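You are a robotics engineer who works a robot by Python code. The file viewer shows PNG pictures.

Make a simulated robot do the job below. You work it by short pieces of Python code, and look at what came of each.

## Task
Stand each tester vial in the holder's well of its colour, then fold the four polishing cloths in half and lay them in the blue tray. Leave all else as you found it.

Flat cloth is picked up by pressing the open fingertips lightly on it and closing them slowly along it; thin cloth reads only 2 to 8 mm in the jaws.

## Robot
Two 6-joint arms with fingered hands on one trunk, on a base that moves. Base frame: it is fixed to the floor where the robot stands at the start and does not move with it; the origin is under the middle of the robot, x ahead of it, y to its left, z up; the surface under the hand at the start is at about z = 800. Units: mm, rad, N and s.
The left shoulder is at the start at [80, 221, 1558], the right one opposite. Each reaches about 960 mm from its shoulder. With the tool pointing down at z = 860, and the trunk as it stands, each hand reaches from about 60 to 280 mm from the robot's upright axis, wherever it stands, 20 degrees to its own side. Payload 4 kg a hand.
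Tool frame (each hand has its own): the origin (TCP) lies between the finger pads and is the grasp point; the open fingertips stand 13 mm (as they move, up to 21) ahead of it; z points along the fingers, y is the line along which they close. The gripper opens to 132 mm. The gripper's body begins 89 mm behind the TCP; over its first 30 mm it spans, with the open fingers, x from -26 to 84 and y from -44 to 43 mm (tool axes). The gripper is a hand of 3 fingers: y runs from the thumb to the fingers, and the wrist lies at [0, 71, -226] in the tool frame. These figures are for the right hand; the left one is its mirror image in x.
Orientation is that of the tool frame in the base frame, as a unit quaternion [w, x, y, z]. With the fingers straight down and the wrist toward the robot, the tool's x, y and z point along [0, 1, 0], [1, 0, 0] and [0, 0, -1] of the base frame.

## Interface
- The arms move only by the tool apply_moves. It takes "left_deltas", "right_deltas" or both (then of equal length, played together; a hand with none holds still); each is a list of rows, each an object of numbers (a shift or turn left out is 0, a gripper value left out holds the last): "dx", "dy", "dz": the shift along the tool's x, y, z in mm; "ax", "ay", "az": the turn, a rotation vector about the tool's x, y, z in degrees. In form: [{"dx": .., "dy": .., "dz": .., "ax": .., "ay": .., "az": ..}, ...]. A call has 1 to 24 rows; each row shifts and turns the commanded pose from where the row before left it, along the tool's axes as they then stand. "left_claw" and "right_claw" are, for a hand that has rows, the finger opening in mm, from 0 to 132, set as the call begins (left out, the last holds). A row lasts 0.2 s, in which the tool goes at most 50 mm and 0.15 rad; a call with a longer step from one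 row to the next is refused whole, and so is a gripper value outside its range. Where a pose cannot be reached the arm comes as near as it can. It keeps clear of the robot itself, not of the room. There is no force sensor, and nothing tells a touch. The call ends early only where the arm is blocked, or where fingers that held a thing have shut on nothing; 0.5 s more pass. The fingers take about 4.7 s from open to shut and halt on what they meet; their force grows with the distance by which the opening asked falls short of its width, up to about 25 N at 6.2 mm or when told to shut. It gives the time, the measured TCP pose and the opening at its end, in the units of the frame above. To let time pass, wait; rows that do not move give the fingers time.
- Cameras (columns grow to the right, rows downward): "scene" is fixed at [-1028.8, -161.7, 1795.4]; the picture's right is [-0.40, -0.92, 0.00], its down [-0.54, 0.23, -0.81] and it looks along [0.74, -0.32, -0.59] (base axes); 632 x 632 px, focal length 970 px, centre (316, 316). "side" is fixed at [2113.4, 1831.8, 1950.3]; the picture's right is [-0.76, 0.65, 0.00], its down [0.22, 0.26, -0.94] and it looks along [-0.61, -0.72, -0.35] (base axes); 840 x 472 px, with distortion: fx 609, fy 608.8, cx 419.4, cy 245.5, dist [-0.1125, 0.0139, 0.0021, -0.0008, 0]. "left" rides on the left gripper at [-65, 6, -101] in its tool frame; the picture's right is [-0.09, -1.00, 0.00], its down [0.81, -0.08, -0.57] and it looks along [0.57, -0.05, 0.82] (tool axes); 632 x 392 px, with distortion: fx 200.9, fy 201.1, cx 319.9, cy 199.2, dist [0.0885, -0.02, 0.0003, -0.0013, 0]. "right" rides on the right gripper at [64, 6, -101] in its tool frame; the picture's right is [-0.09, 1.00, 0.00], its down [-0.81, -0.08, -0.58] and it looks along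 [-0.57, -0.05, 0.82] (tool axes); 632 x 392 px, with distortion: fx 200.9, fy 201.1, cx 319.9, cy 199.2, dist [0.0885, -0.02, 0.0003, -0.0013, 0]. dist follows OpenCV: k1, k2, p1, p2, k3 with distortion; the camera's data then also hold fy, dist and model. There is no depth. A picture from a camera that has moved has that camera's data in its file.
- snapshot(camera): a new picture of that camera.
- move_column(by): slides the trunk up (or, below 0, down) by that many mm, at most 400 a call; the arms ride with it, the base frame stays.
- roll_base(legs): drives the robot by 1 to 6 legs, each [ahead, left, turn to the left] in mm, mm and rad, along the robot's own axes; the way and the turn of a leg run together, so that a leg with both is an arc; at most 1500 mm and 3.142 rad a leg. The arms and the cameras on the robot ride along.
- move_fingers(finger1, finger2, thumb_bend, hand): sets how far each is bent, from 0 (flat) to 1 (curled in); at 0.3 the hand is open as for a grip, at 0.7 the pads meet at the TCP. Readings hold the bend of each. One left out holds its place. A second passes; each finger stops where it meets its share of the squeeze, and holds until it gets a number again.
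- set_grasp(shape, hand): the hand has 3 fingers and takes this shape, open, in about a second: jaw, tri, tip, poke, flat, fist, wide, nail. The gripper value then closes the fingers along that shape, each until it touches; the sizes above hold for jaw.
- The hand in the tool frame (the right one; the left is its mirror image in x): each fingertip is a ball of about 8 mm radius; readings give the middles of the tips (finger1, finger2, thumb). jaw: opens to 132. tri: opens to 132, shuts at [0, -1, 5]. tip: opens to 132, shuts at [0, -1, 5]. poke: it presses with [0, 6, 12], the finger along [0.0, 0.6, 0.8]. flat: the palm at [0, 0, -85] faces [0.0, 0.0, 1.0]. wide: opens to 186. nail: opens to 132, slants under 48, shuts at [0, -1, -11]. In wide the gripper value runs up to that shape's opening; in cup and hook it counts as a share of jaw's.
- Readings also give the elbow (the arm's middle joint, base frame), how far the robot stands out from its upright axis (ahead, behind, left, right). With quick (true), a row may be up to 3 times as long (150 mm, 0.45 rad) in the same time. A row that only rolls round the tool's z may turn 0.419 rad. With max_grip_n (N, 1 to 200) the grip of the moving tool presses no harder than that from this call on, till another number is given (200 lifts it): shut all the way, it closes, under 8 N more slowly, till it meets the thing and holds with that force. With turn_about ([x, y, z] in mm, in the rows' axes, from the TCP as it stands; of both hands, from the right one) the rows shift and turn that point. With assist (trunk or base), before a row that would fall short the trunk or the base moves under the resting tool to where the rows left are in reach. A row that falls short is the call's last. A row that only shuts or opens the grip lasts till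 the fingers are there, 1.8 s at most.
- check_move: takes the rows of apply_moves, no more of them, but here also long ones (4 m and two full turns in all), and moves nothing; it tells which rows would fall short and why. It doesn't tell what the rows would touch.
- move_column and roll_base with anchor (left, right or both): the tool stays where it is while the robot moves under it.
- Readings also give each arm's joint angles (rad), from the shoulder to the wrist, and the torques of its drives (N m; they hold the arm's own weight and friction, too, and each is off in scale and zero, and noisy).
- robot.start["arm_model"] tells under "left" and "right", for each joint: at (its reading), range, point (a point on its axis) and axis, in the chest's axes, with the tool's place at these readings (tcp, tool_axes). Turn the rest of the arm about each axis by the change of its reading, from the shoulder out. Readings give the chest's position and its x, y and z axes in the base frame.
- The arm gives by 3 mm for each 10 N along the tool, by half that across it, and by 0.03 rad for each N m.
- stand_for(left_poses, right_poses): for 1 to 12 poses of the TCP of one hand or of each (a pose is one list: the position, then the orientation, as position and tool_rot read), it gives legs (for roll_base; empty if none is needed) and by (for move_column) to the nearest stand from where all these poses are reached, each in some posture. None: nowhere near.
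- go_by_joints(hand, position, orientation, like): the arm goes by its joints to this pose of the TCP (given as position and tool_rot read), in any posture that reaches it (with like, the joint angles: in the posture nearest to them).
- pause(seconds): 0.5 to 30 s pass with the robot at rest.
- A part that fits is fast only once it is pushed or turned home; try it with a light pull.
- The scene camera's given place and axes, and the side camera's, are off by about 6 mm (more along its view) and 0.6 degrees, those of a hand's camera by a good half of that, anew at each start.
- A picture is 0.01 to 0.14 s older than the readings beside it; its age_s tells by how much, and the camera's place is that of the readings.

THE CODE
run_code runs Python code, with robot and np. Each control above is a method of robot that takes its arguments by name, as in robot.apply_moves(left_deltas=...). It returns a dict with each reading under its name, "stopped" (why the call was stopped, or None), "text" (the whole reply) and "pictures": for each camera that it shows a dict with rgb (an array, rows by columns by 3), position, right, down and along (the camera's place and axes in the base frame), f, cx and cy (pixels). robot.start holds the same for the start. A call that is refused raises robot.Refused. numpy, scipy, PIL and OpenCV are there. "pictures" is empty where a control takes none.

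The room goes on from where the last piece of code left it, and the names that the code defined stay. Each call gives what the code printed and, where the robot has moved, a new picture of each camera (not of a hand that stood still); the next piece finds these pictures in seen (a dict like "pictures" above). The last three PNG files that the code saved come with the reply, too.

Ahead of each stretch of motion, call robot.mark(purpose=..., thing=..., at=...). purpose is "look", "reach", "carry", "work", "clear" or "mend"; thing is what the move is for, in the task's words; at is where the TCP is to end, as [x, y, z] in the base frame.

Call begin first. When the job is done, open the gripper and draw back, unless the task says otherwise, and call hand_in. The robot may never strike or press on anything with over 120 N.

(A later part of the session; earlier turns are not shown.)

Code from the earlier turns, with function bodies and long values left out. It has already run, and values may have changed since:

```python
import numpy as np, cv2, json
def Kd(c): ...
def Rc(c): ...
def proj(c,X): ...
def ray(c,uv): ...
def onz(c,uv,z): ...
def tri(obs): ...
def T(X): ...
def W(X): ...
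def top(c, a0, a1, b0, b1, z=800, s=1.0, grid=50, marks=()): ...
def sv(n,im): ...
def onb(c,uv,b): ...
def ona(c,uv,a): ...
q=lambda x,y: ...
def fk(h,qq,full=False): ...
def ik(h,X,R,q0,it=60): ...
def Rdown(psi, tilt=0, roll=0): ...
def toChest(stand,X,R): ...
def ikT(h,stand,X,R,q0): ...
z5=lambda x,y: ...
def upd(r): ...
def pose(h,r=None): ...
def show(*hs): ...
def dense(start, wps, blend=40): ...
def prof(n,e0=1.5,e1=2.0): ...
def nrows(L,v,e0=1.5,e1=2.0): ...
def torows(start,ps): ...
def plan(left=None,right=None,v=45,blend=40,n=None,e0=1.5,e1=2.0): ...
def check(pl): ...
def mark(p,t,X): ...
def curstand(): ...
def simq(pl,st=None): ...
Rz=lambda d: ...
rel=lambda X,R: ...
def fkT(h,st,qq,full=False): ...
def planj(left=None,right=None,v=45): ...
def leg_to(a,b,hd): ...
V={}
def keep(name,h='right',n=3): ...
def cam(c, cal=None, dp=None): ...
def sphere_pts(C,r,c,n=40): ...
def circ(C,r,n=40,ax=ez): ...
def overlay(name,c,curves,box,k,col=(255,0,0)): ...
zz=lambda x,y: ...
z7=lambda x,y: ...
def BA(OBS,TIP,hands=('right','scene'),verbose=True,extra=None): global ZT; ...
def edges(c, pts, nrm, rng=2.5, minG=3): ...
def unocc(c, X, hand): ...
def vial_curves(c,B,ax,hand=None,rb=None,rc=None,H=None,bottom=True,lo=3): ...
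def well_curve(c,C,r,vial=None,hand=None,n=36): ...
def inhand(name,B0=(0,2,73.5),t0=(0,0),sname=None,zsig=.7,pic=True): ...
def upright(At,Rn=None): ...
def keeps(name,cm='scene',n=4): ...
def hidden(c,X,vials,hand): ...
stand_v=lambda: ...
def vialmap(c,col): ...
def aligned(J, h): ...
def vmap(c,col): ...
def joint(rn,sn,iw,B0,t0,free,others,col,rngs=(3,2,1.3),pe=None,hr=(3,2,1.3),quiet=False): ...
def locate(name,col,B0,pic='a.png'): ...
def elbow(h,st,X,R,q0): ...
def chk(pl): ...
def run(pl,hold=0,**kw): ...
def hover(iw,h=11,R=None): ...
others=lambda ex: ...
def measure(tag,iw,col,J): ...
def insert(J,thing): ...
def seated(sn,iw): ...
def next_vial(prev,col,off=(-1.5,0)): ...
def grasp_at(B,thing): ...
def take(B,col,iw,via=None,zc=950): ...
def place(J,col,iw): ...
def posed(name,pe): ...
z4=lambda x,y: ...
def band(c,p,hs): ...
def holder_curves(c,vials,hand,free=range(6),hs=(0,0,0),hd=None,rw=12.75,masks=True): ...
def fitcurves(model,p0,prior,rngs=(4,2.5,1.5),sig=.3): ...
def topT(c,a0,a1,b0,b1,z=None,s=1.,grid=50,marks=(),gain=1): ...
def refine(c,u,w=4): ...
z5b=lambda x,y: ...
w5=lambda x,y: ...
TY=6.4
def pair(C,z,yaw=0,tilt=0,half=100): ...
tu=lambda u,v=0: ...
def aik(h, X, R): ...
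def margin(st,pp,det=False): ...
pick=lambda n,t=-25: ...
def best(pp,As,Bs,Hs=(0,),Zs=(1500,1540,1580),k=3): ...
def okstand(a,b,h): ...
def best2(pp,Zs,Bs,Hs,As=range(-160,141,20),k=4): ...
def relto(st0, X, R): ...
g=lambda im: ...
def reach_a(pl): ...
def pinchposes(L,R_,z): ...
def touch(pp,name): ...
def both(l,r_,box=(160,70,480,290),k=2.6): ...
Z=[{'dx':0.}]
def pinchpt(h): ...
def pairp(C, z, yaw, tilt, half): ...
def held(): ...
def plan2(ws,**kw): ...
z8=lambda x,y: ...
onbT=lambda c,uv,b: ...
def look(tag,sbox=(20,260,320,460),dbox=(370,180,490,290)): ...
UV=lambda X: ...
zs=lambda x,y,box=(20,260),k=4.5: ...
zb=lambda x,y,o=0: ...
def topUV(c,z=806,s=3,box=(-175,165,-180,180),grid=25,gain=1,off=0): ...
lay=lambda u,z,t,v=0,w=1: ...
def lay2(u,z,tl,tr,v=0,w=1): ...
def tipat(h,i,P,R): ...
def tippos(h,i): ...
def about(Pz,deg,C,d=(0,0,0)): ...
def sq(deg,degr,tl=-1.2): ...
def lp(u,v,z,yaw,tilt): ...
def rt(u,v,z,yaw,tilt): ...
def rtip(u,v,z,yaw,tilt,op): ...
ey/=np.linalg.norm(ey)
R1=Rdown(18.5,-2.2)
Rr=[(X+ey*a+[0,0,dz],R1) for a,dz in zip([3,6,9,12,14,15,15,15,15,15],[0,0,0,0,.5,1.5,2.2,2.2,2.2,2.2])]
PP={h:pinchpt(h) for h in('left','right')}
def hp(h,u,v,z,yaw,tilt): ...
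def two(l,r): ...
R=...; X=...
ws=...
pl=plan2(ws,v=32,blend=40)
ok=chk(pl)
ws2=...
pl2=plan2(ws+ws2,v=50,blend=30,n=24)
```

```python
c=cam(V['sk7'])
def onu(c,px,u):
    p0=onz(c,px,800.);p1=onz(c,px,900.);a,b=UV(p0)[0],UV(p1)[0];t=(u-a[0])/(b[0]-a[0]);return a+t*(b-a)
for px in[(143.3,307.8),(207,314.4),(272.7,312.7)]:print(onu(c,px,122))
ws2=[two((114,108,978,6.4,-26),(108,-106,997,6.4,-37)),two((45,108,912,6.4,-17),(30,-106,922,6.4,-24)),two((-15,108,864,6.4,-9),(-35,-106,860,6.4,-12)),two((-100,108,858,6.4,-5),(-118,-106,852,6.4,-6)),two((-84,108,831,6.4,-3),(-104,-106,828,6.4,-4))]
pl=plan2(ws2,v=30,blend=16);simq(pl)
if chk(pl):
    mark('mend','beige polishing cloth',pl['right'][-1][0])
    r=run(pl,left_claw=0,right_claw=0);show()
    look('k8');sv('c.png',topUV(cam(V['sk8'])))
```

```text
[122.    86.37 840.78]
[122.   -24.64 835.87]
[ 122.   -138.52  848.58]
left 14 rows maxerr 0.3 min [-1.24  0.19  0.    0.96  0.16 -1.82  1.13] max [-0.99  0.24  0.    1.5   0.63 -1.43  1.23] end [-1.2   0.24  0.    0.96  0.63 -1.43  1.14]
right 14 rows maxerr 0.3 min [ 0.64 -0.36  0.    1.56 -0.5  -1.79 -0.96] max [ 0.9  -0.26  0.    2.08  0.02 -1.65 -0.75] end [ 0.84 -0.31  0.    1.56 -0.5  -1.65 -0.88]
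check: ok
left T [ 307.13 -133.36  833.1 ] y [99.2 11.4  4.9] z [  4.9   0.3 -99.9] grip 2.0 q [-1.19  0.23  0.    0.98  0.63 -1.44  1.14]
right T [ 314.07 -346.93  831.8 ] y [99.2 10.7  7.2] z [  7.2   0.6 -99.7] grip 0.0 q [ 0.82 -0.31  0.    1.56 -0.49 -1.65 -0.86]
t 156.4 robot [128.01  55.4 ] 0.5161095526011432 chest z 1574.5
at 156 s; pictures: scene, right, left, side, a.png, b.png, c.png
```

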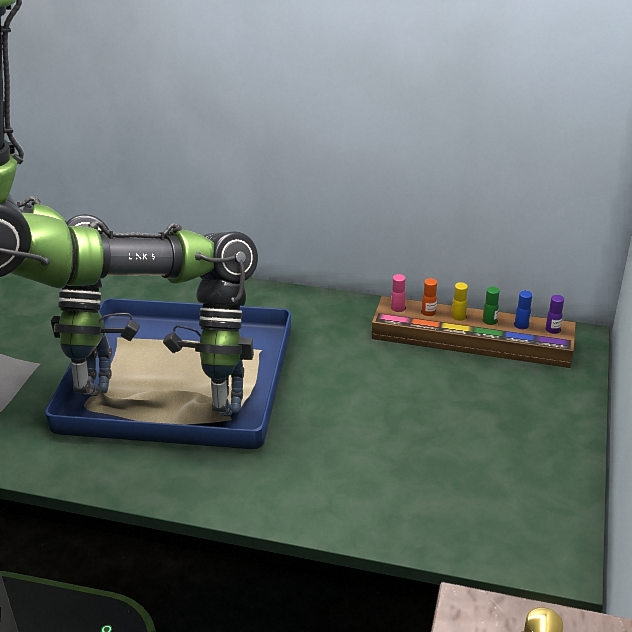

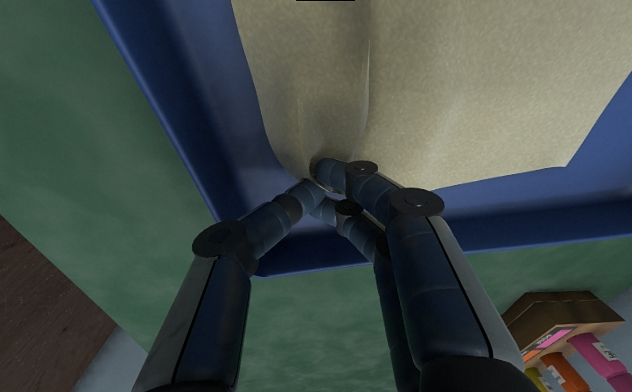

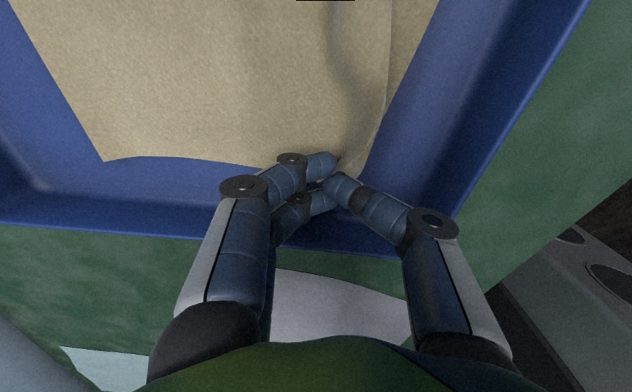

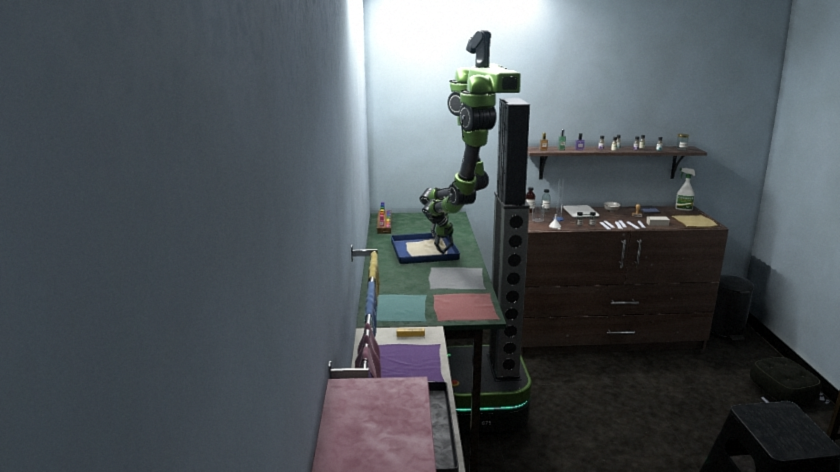

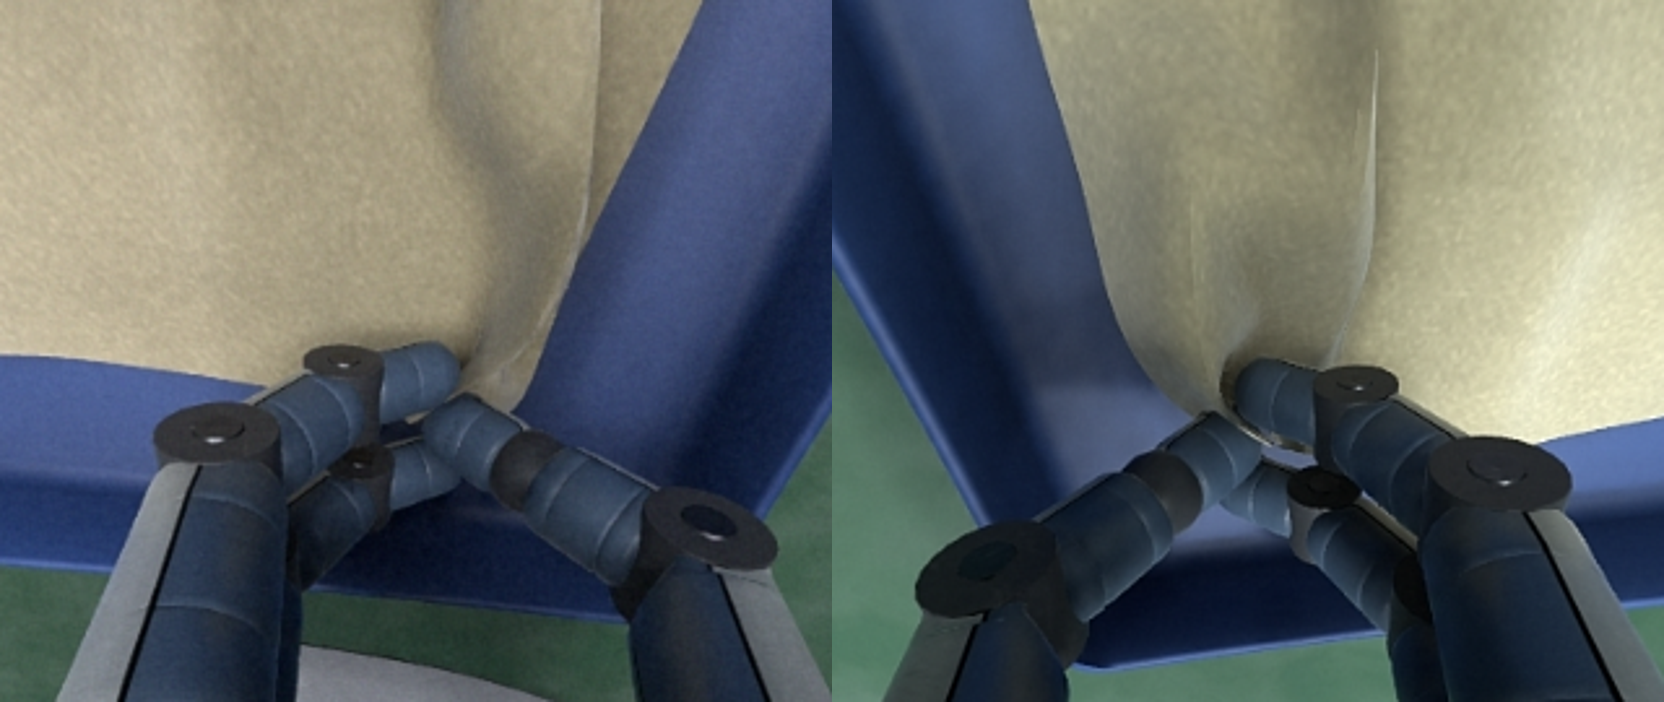

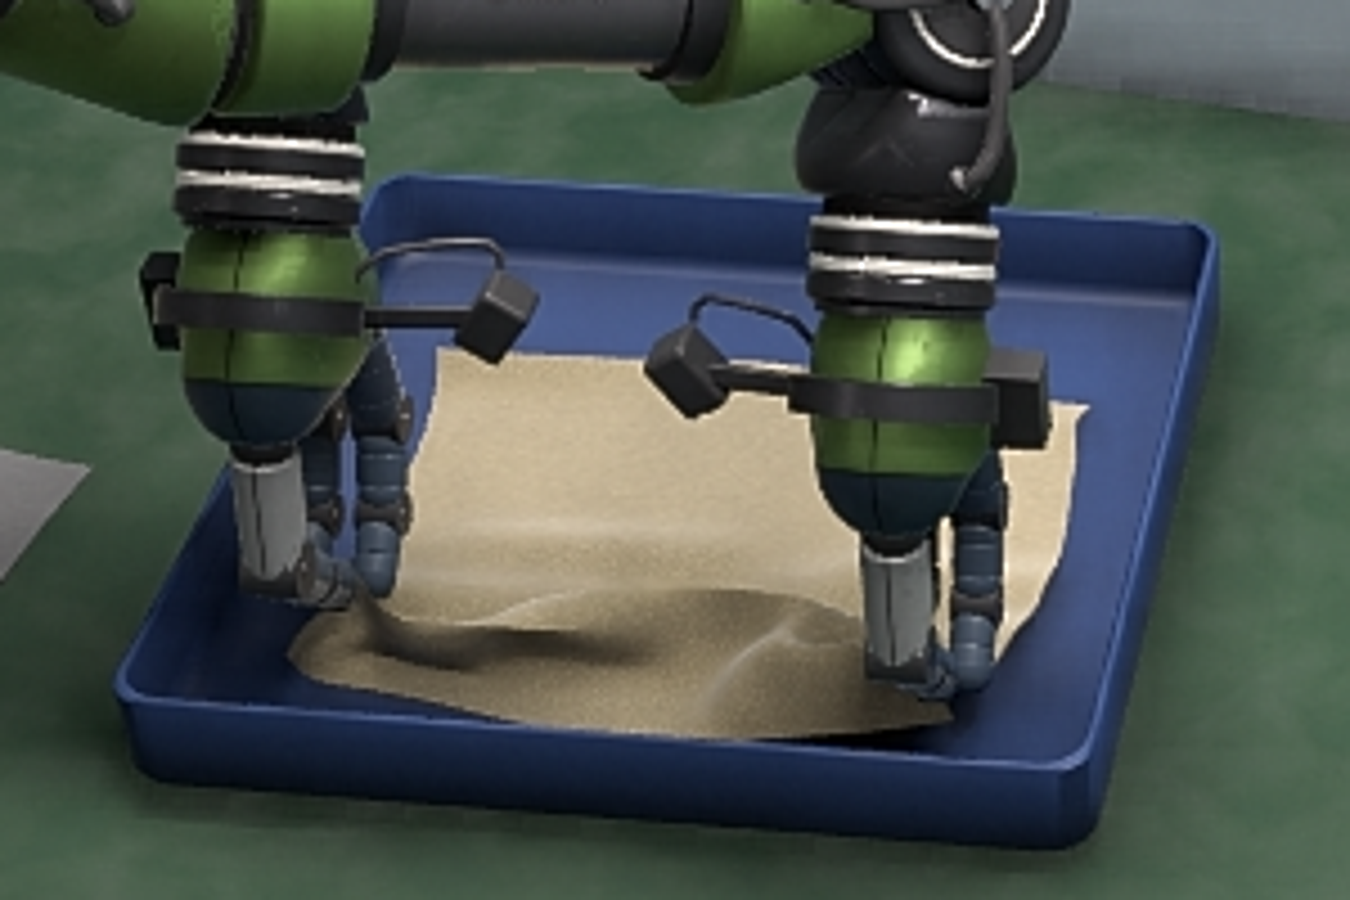

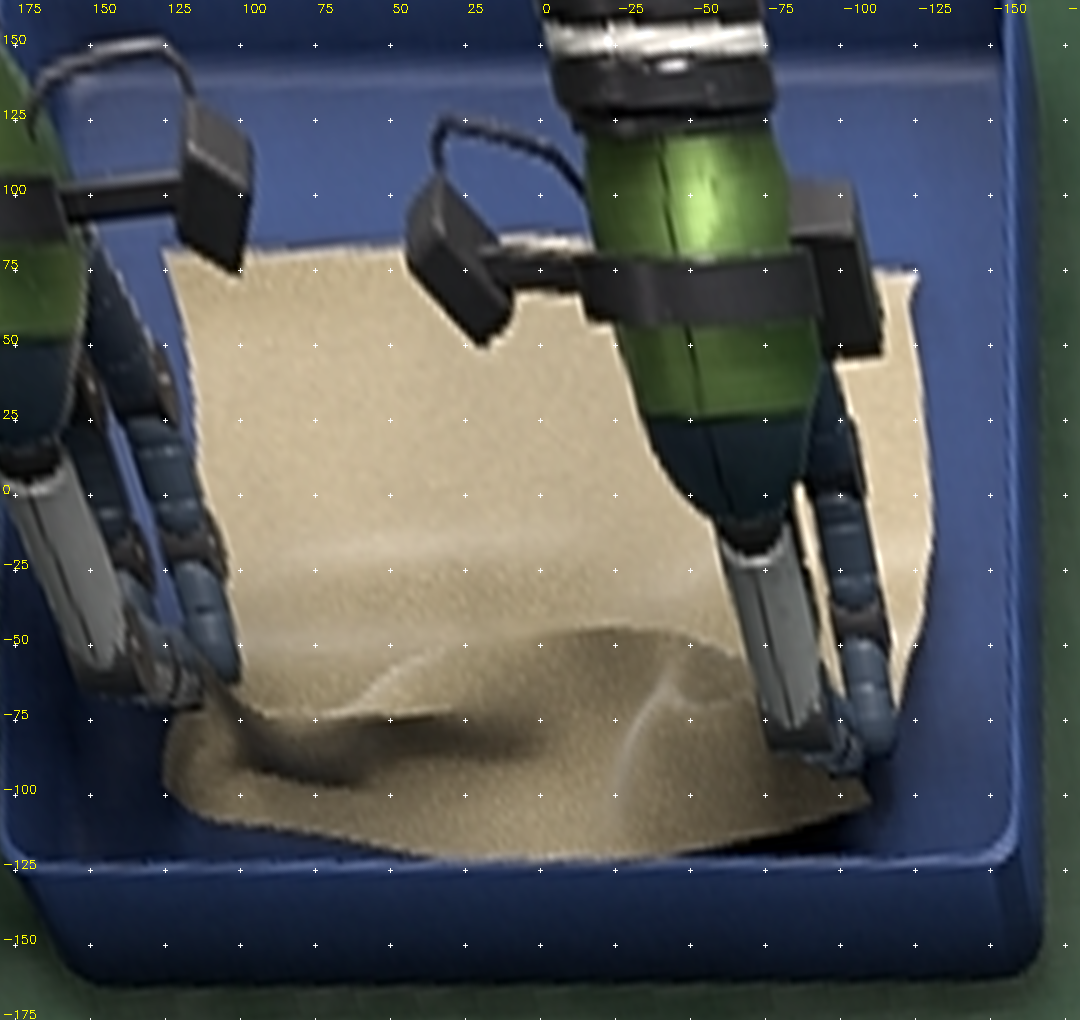

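```python
def tp(u,v,z,yaw=TY,tilt=0): return (np.r_[tu(u,v),z],Rdown(yaw,tilt))
Pl,Pr=pose('left'),pose('right')
up=lambda p,d:(p[0]+np.array([0,0,d]),p[1])
L=[Pl]*4+[up(Pl,2),up(Pl,8),tp(-76,106,850,TY,-2),tp(-58,102,856,TY,-1),tp(-42,99,854,TY,-1),tp(-36,98,852,TY,-1)]
R_=[Pr]*4+[up(Pr,2),up(Pr,8),tp(-95,-105,849,TY,-3),tp(-74,-104,856,TY,-2),tp(-54,-103,854,TY,-1),tp(-46,-103,852,TY,-1)]
pl={'left':L,'right':R_};simq(pl)
if chk(pl):
    mark('mend','beige polishing cloth',pl['right'][-1][0])
    r=run(pl,left_claw=50,right_claw=50);show()
    look('k9');sv('c.png',topUV(cam(V['sk9'])))
    sv('a.png',np.concatenate([topUV(cam(V['k9l']),s=4,box=(-160,110,0,160),grid=20),topUV(cam(V['k9r']),s=4,box=(-160,110,-160,0),grid=20)],1))
```

```text
left 10 rows maxerr 0.3 min [-1.2   0.23  0.    0.91  0.63 -1.54  1.06] max [-1.09  0.31  0.    1.02  0.64 -1.43  1.16] end [-1.09  0.31  0.    0.91  0.63 -1.53  1.06]
right 10 rows maxerr 0.1 min [ 0.63 -0.32  0.    1.53 -0.5  -1.83 -0.88] max [ 0.84 -0.21  0.    1.6  -0.45 -1.64 -0.74] end [ 0.63 -0.21  0.    1.53 -0.45 -1.83 -0.74]
check: ok
left T [ 357.16 -137.48  852.4 ] y [99.4 11.1  1.4] z [   1.4    0.3 -100. ] grip 50.2 q [-1.08  0.3   0.    0.94  0.62 -1.54  1.07]
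right T [ 369.47 -337.8   852.5 ] y [99.4 10.8  1.4] z [   1.4   -0.2 -100. ] grip 48.8 q [ 0.62 -0.21  0.    1.54 -0.45 -1.84 -0.72]
t 159.6 robot [128.01  55.4 ] 0.5734053321142255 chest z 1574.5
at 160 s; pictures: scene, right, left, side, b.png, c.png, a.png
```

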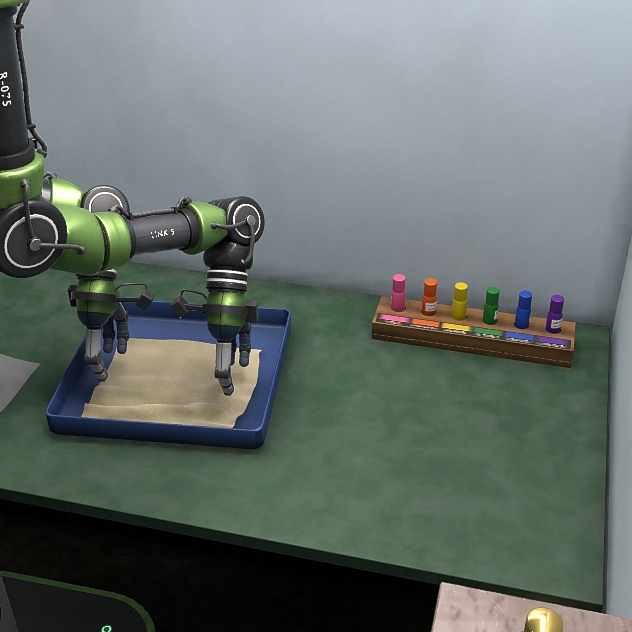

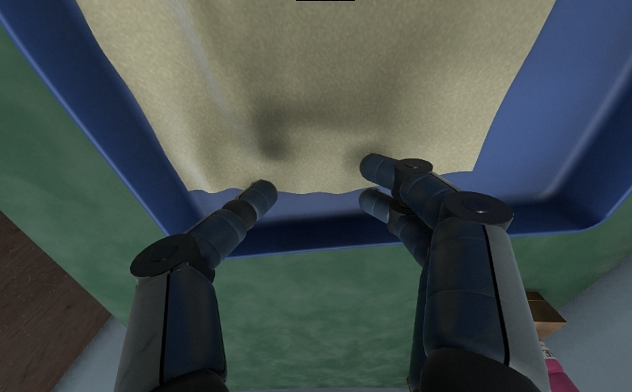

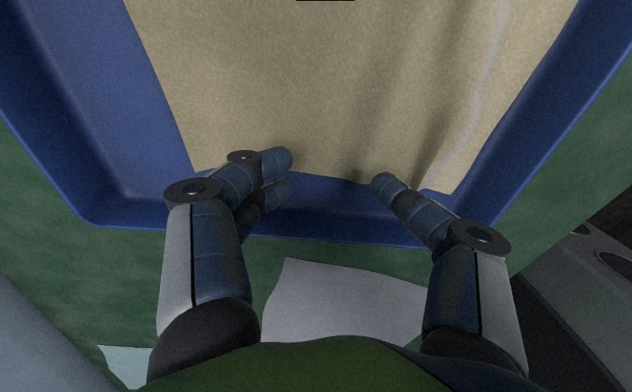

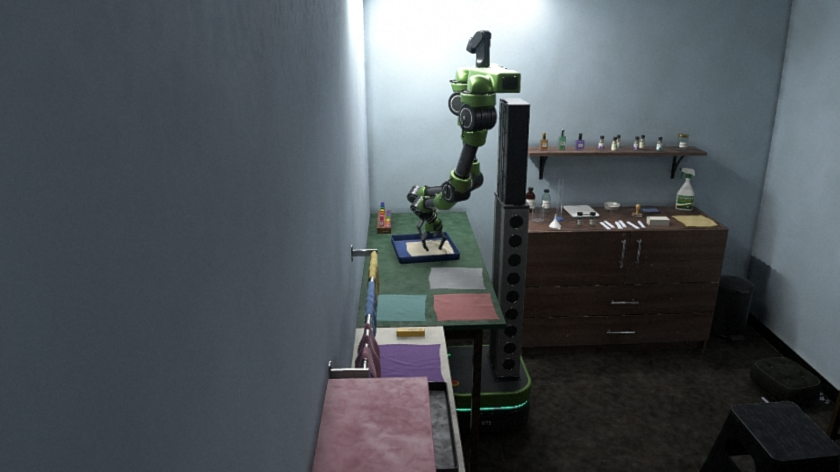

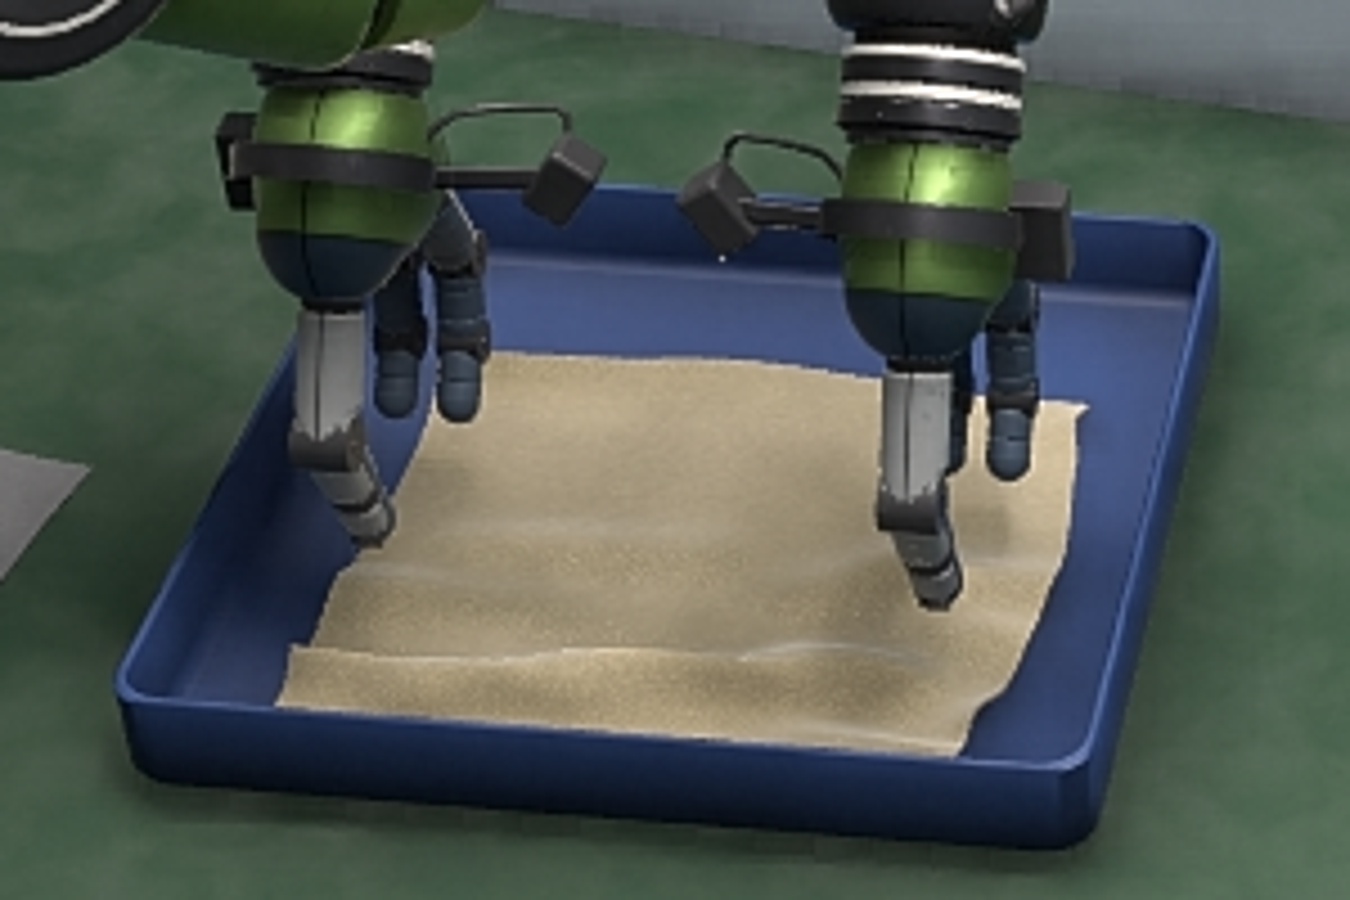

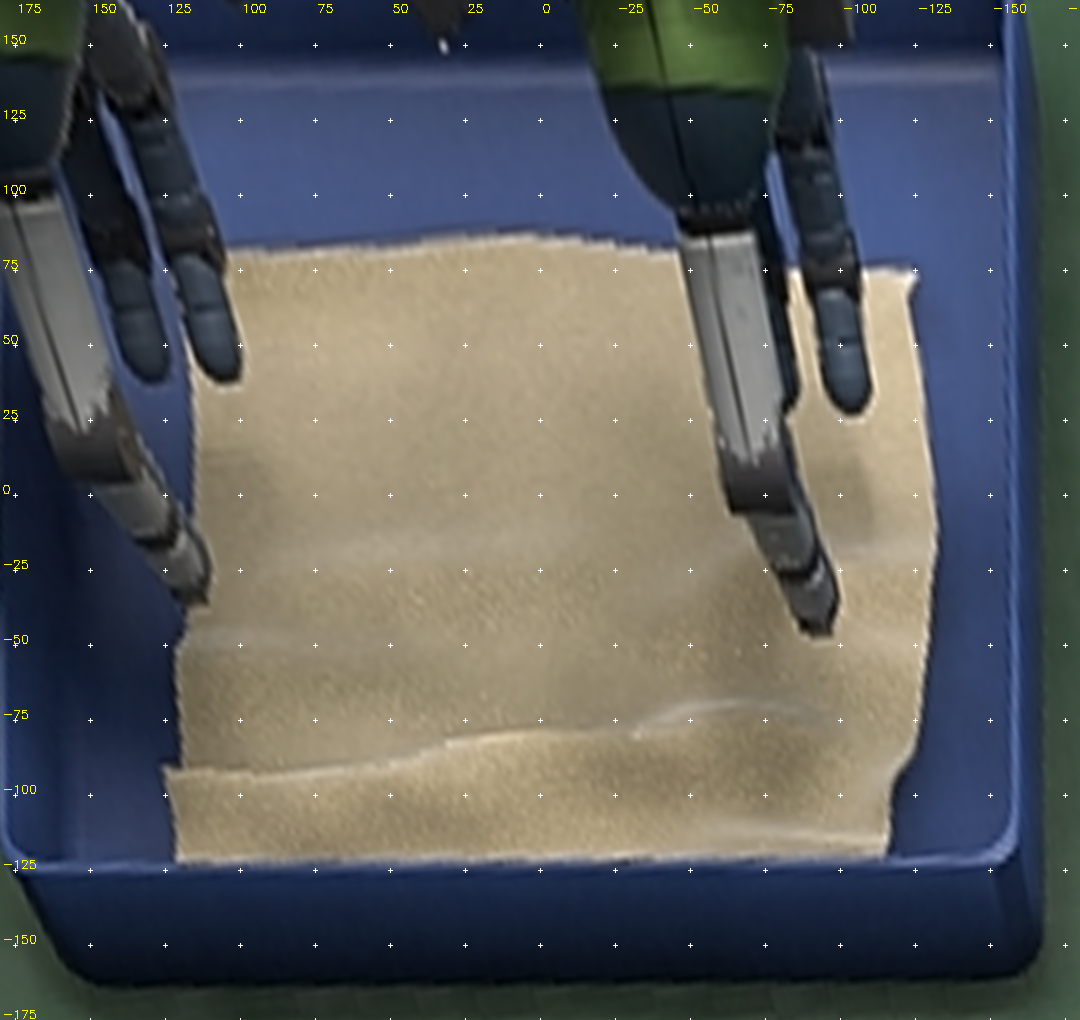

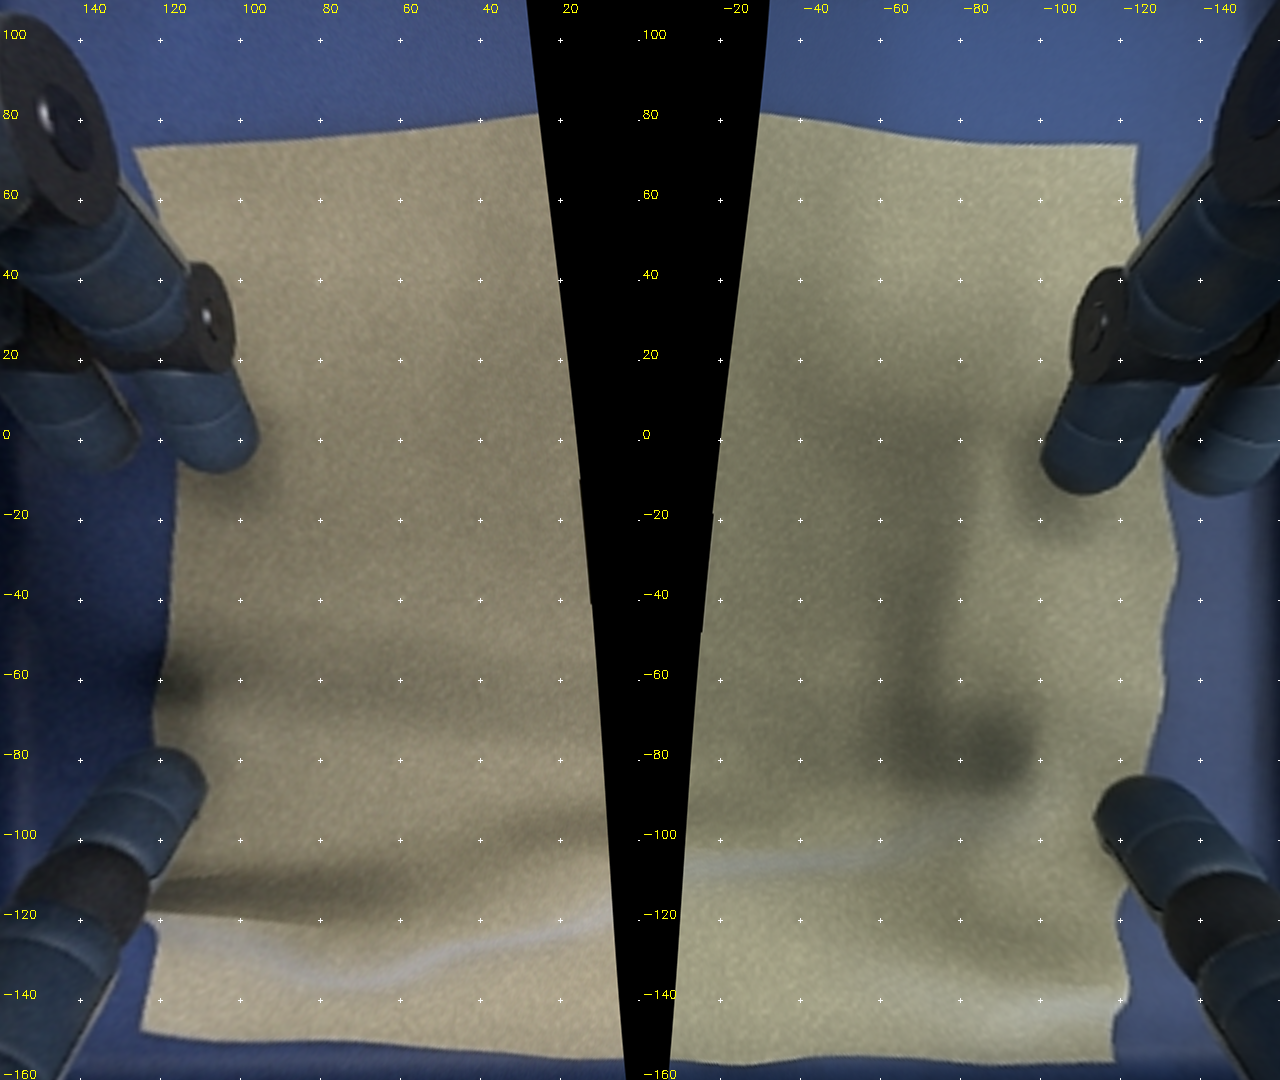

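```python
pp={'left':tp(-43,94,817.3,TY,-.5),'right':tp(-47,-105,817.3,TY,-.5)}
pl={h:[(pose(h)[0]*(1-s)+s*pp[h][0]*np.array([1,1,0])+np.array([0,0,-pose(h)[0][2]*(1-s)+z]),pp[h][1]) for s,z in zip([.5,.9,1,1,1],[845,832,822,818.3,817.3])] for h in pp}
simq(pl)
if chk(pl):
    mark('mend','beige polishing cloth',pp['right'][0])
    r=run(pl,left_claw=50,right_claw=50);show()
    for h in pp:print([UV(tippos(h,i))[0] for i in range(3)])
    r=upd(robot.apply_moves(left_deltas=Z*10,right_deltas=Z*10,left_claw=0,right_claw=0,max_grip_n=20));print(r['stopped']);show()
    for h in pp:print([UV(tippos(h,i))[0] for i in range(3)])
    look('m0');sv('c.png',topUV(cam(V['sm0'])))
```

```text
left 5 rows maxerr 0.2 min [-1.1   0.33  0.    0.64  0.64 -1.5   0.97] max [-1.09  0.41  0.    0.86  0.65 -1.39  1.05] end [-1.1   0.41  0.    0.64  0.65 -1.39  0.97]
right 5 rows maxerr 0.2 min [ 0.63 -0.2   0.    1.38 -0.46 -1.82 -0.73] max [ 0.64 -0.17  0.    1.5  -0.45 -1.74 -0.7 ] end [ 0.64 -0.17  0.    1.38 -0.45 -1.74 -0.7 ]
check: ok
left T [ 351.11 -143.23  818.8 ] y [99.3 11.4  1.3] z [   1.2    0.3 -100. ] grip 50.5 q [-1.09  0.39  0.    0.68  0.64 -1.4   0.98]
right T [ 369.21 -340.76  819.  ] y [99.3 11.7  1. ] z [   0.9    0.7 -100. ] grip 49.2 q [ 0.63 -0.17  0.    1.39 -0.45 -1.75 -0.7 ]
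t 161.0 robot [128.01  55.4 ] 0.5161095526011432 chest z 1574.8
[array([ -9.4,  80.9, 814.2]), array([ -9.1, 105.2, 814.7]), array([-76.5,  94.1, 814.2])]
[array([-13.5, -92.9, 814.7]), array([ -13.7, -116.7,  814.2]), array([ -80.8, -106.2,  815. ])]
None
left T [ 350.95 -143.85  819.  ] y [99.3 11.4  1.3] z [   1.3    0.1 -100. ] grip 0.0 q [-1.1   0.39  0.    0.68  0.64 -1.4   0.98]
right T [ 369.37 -341.14  818.8 ] y [99.3 11.5  1.3] z [   1.2    0.8 -100. ] grip 0.3 q [ 0.63 -0.17  0.    1.39 -0.45 -1.75 -0.7 ]
t 165.9 robot [128.01  55.4 ] 0.5734053321142255 chest z 1574.6
[array([-39.1,  80.3, 813.2]), array([-39.1, 103.9, 814.1]), array([-55. ,  92.4, 815.6])]
[array([-43. , -93.3, 814.1]), array([ -41.5, -117.3,  814. ]), array([ -58.1, -106.1,  814.9])]
at 166 s; pictures: scene, right, left, side, a.png, b.png, c.png
```

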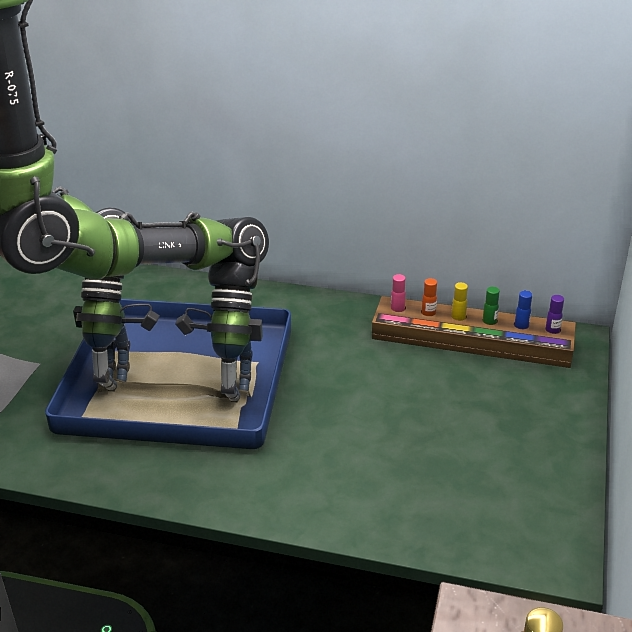

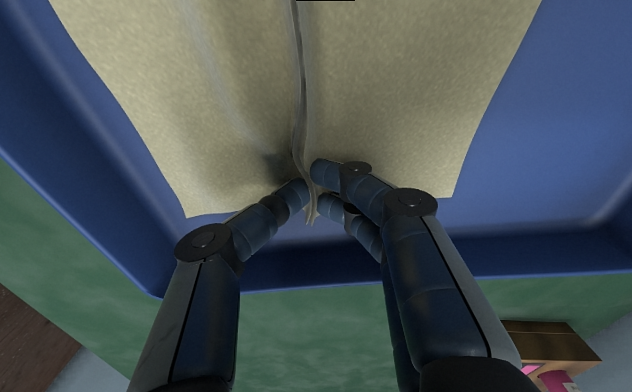

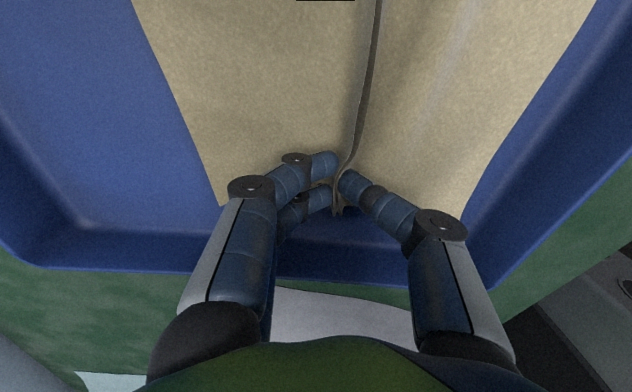

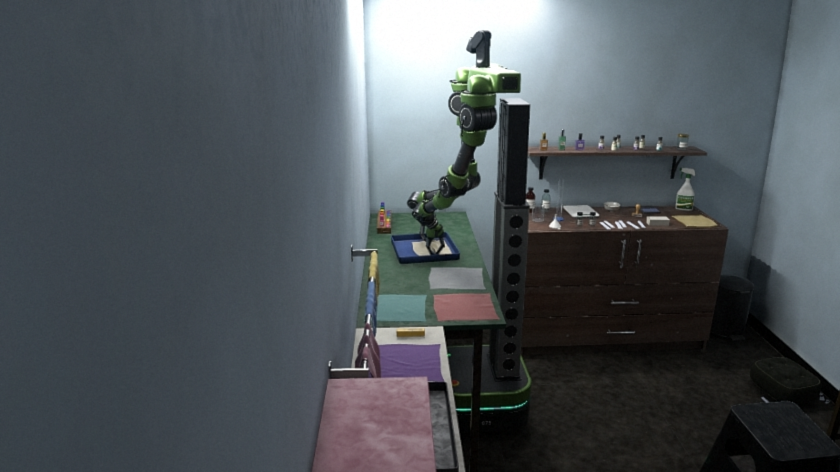

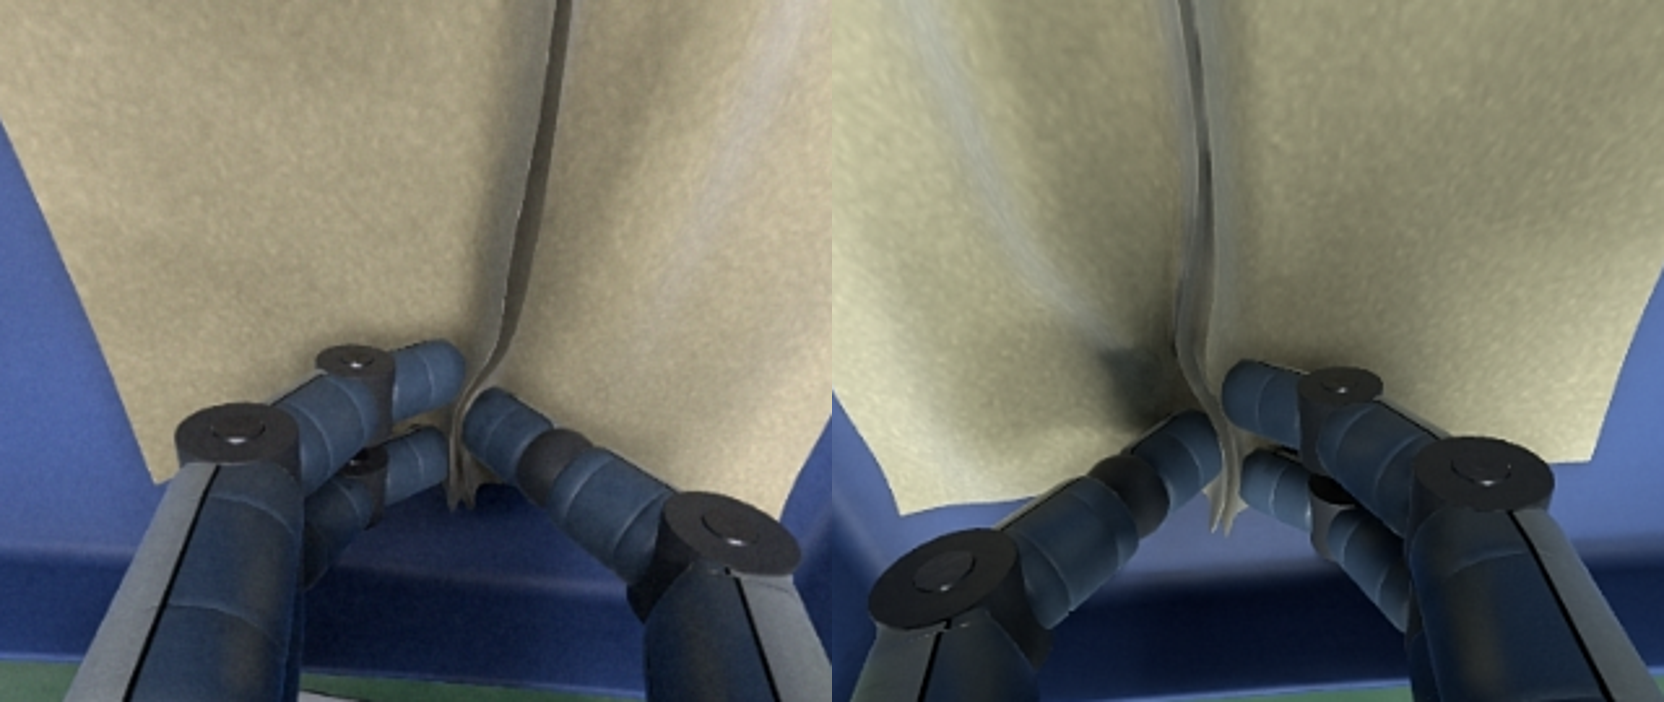

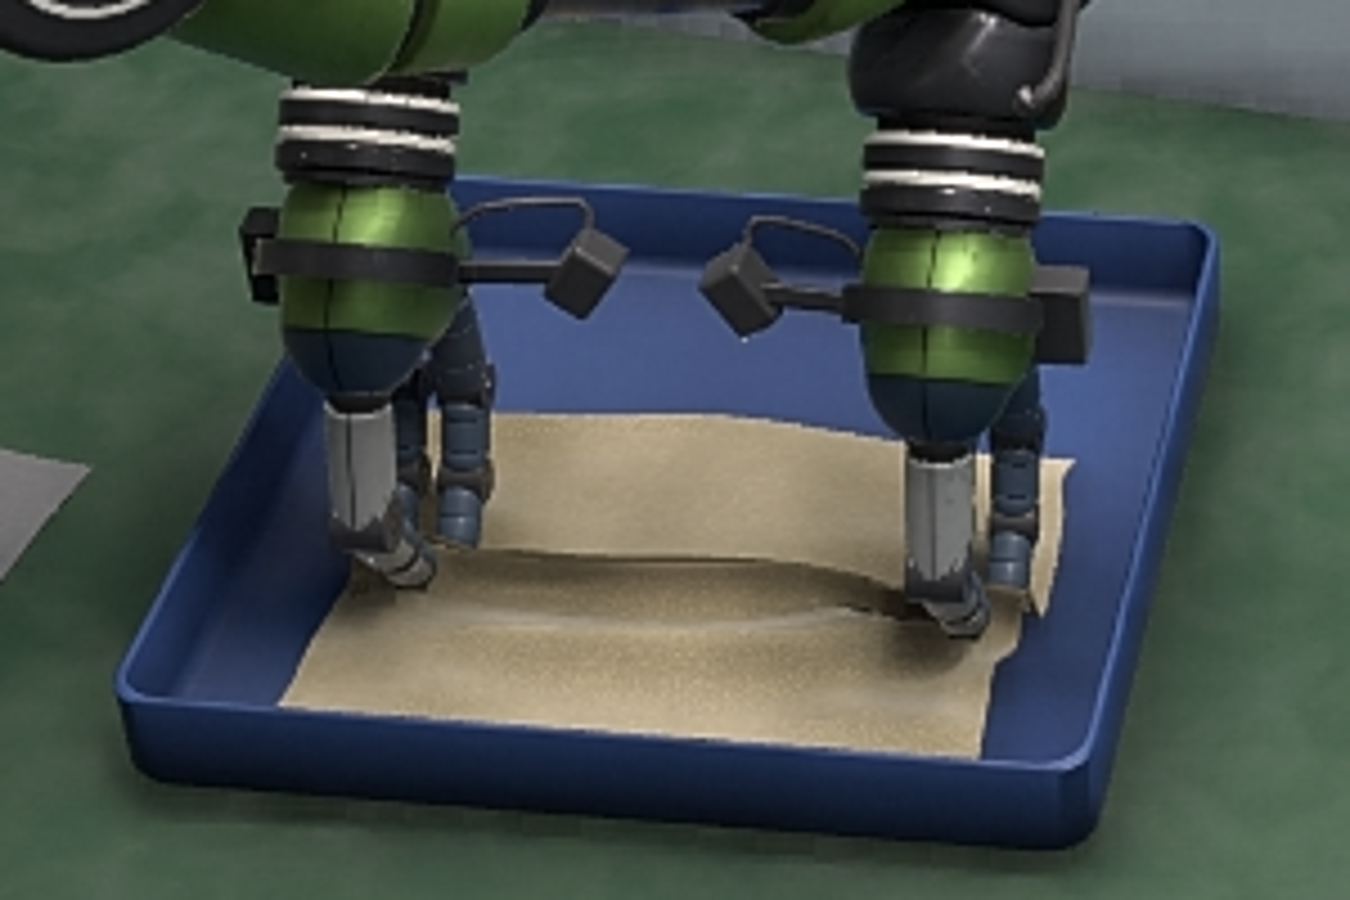

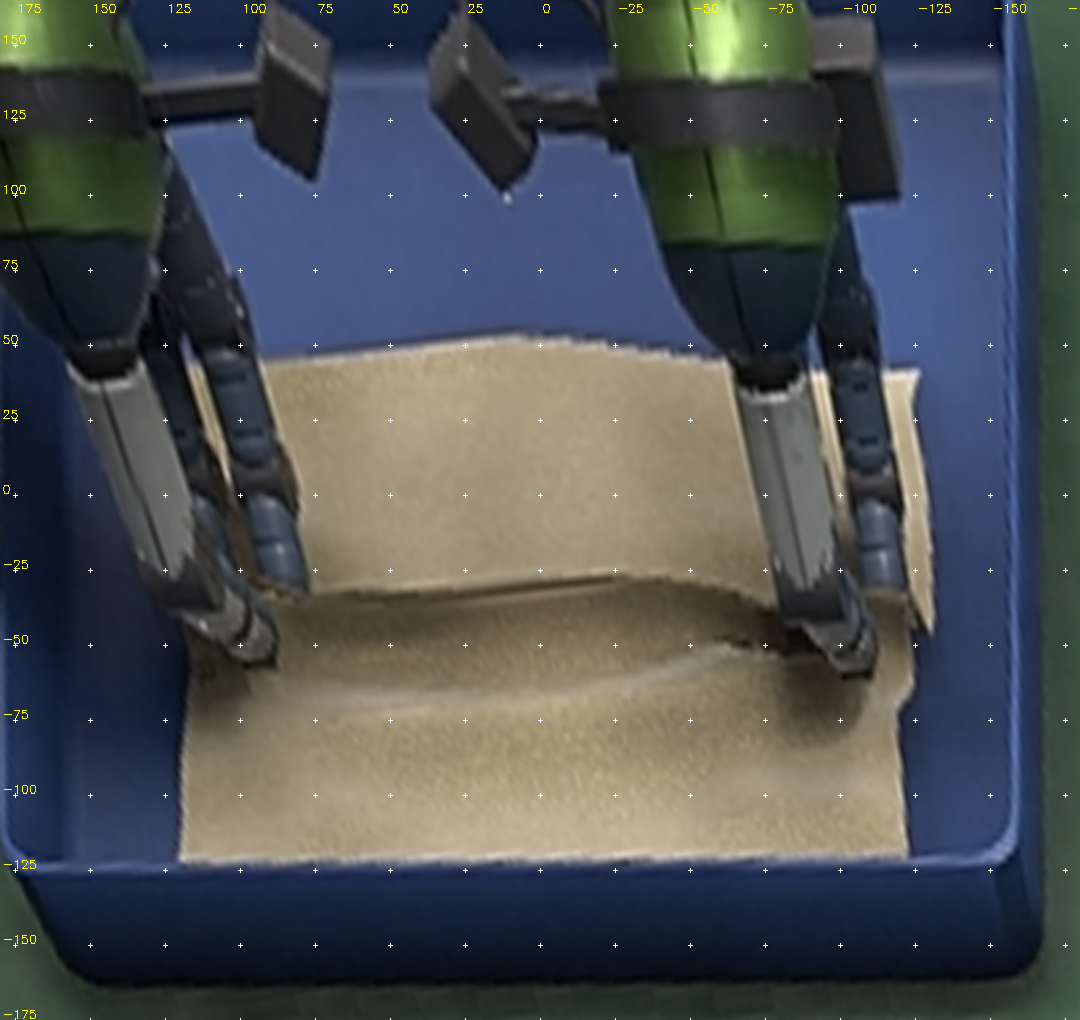

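```python
sv('t.png',np.concatenate([topUV(cam(V['m0l']),s=4,box=(-160,70,0,160),grid=20),topUV(cam(V['m0r']),s=4,box=(-160,70,-160,0),grid=20)],1))
PP={h:pinchpt(h) for h in('left','right')};C0,yw0,HALF=held();print(PP,UV(C0),yw0,HALF)
ws=[lay(-48,870,-4,-6),lay(-52,932,-12,-3)]
pl=plan2(ws,v=28,blend=20);simq(pl)
if chk(pl):
    mark('mend','beige polishing cloth',pl['right'][-1][0])
    r=run(pl,left_claw=0,right_claw=0);show()
    look('m1',sbox=(20,220,320,460));sv('t.png',np.concatenate([topUV(cam(V['m0l']),s=4,box=(-160,70,0,160),grid=20),topUV(cam(V['m0r']),s=4,box=(-160,70,-160,0),grid=20)],1))
```

```text
{'left': array([ 0.  , -4.08,  4.3 ]), 'right': array([ 0.  , -3.55,  4.25])} [[-48.6  -6.5 814.6]] 5.485259166999307 99.0552850022502
left 6 rows maxerr 0.1 min [-1.21  0.17  0.    0.76  0.48 -1.69  1.02] max [-1.11  0.36  0.    1.39  0.63 -1.44  1.34] end [-1.21  0.17  0.    1.39  0.48 -1.69  1.34]
right 6 rows maxerr 0.2 min [ 0.65 -0.36  0.    1.44 -0.45 -1.88 -0.93] max [ 0.77 -0.19  0.    1.92 -0.39 -1.77 -0.73] end [ 0.77 -0.36  0.    1.92 -0.39 -1.88 -0.93]
check: ok
left T [ 344.59 -139.14  935.4 ] y [97.3 10.6 20.4] z [ 20.3   2.3 -97.9] grip 0.0 q [-1.2   0.16  0.    1.41  0.48 -1.69  1.33]
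right T [ 365.85 -338.66  935.8 ] y [97.2 10.6 20.7] z [ 20.6   2.2 -97.8] grip 0.0 q [ 0.75 -0.36  0.    1.93 -0.38 -1.88 -0.91]
t 167.7 robot [128.01  55.4 ] 0.5734053321142255 chest z 1574.5
at 168 s; pictures: scene, right, left, side, b.png, c.png, t.png
```

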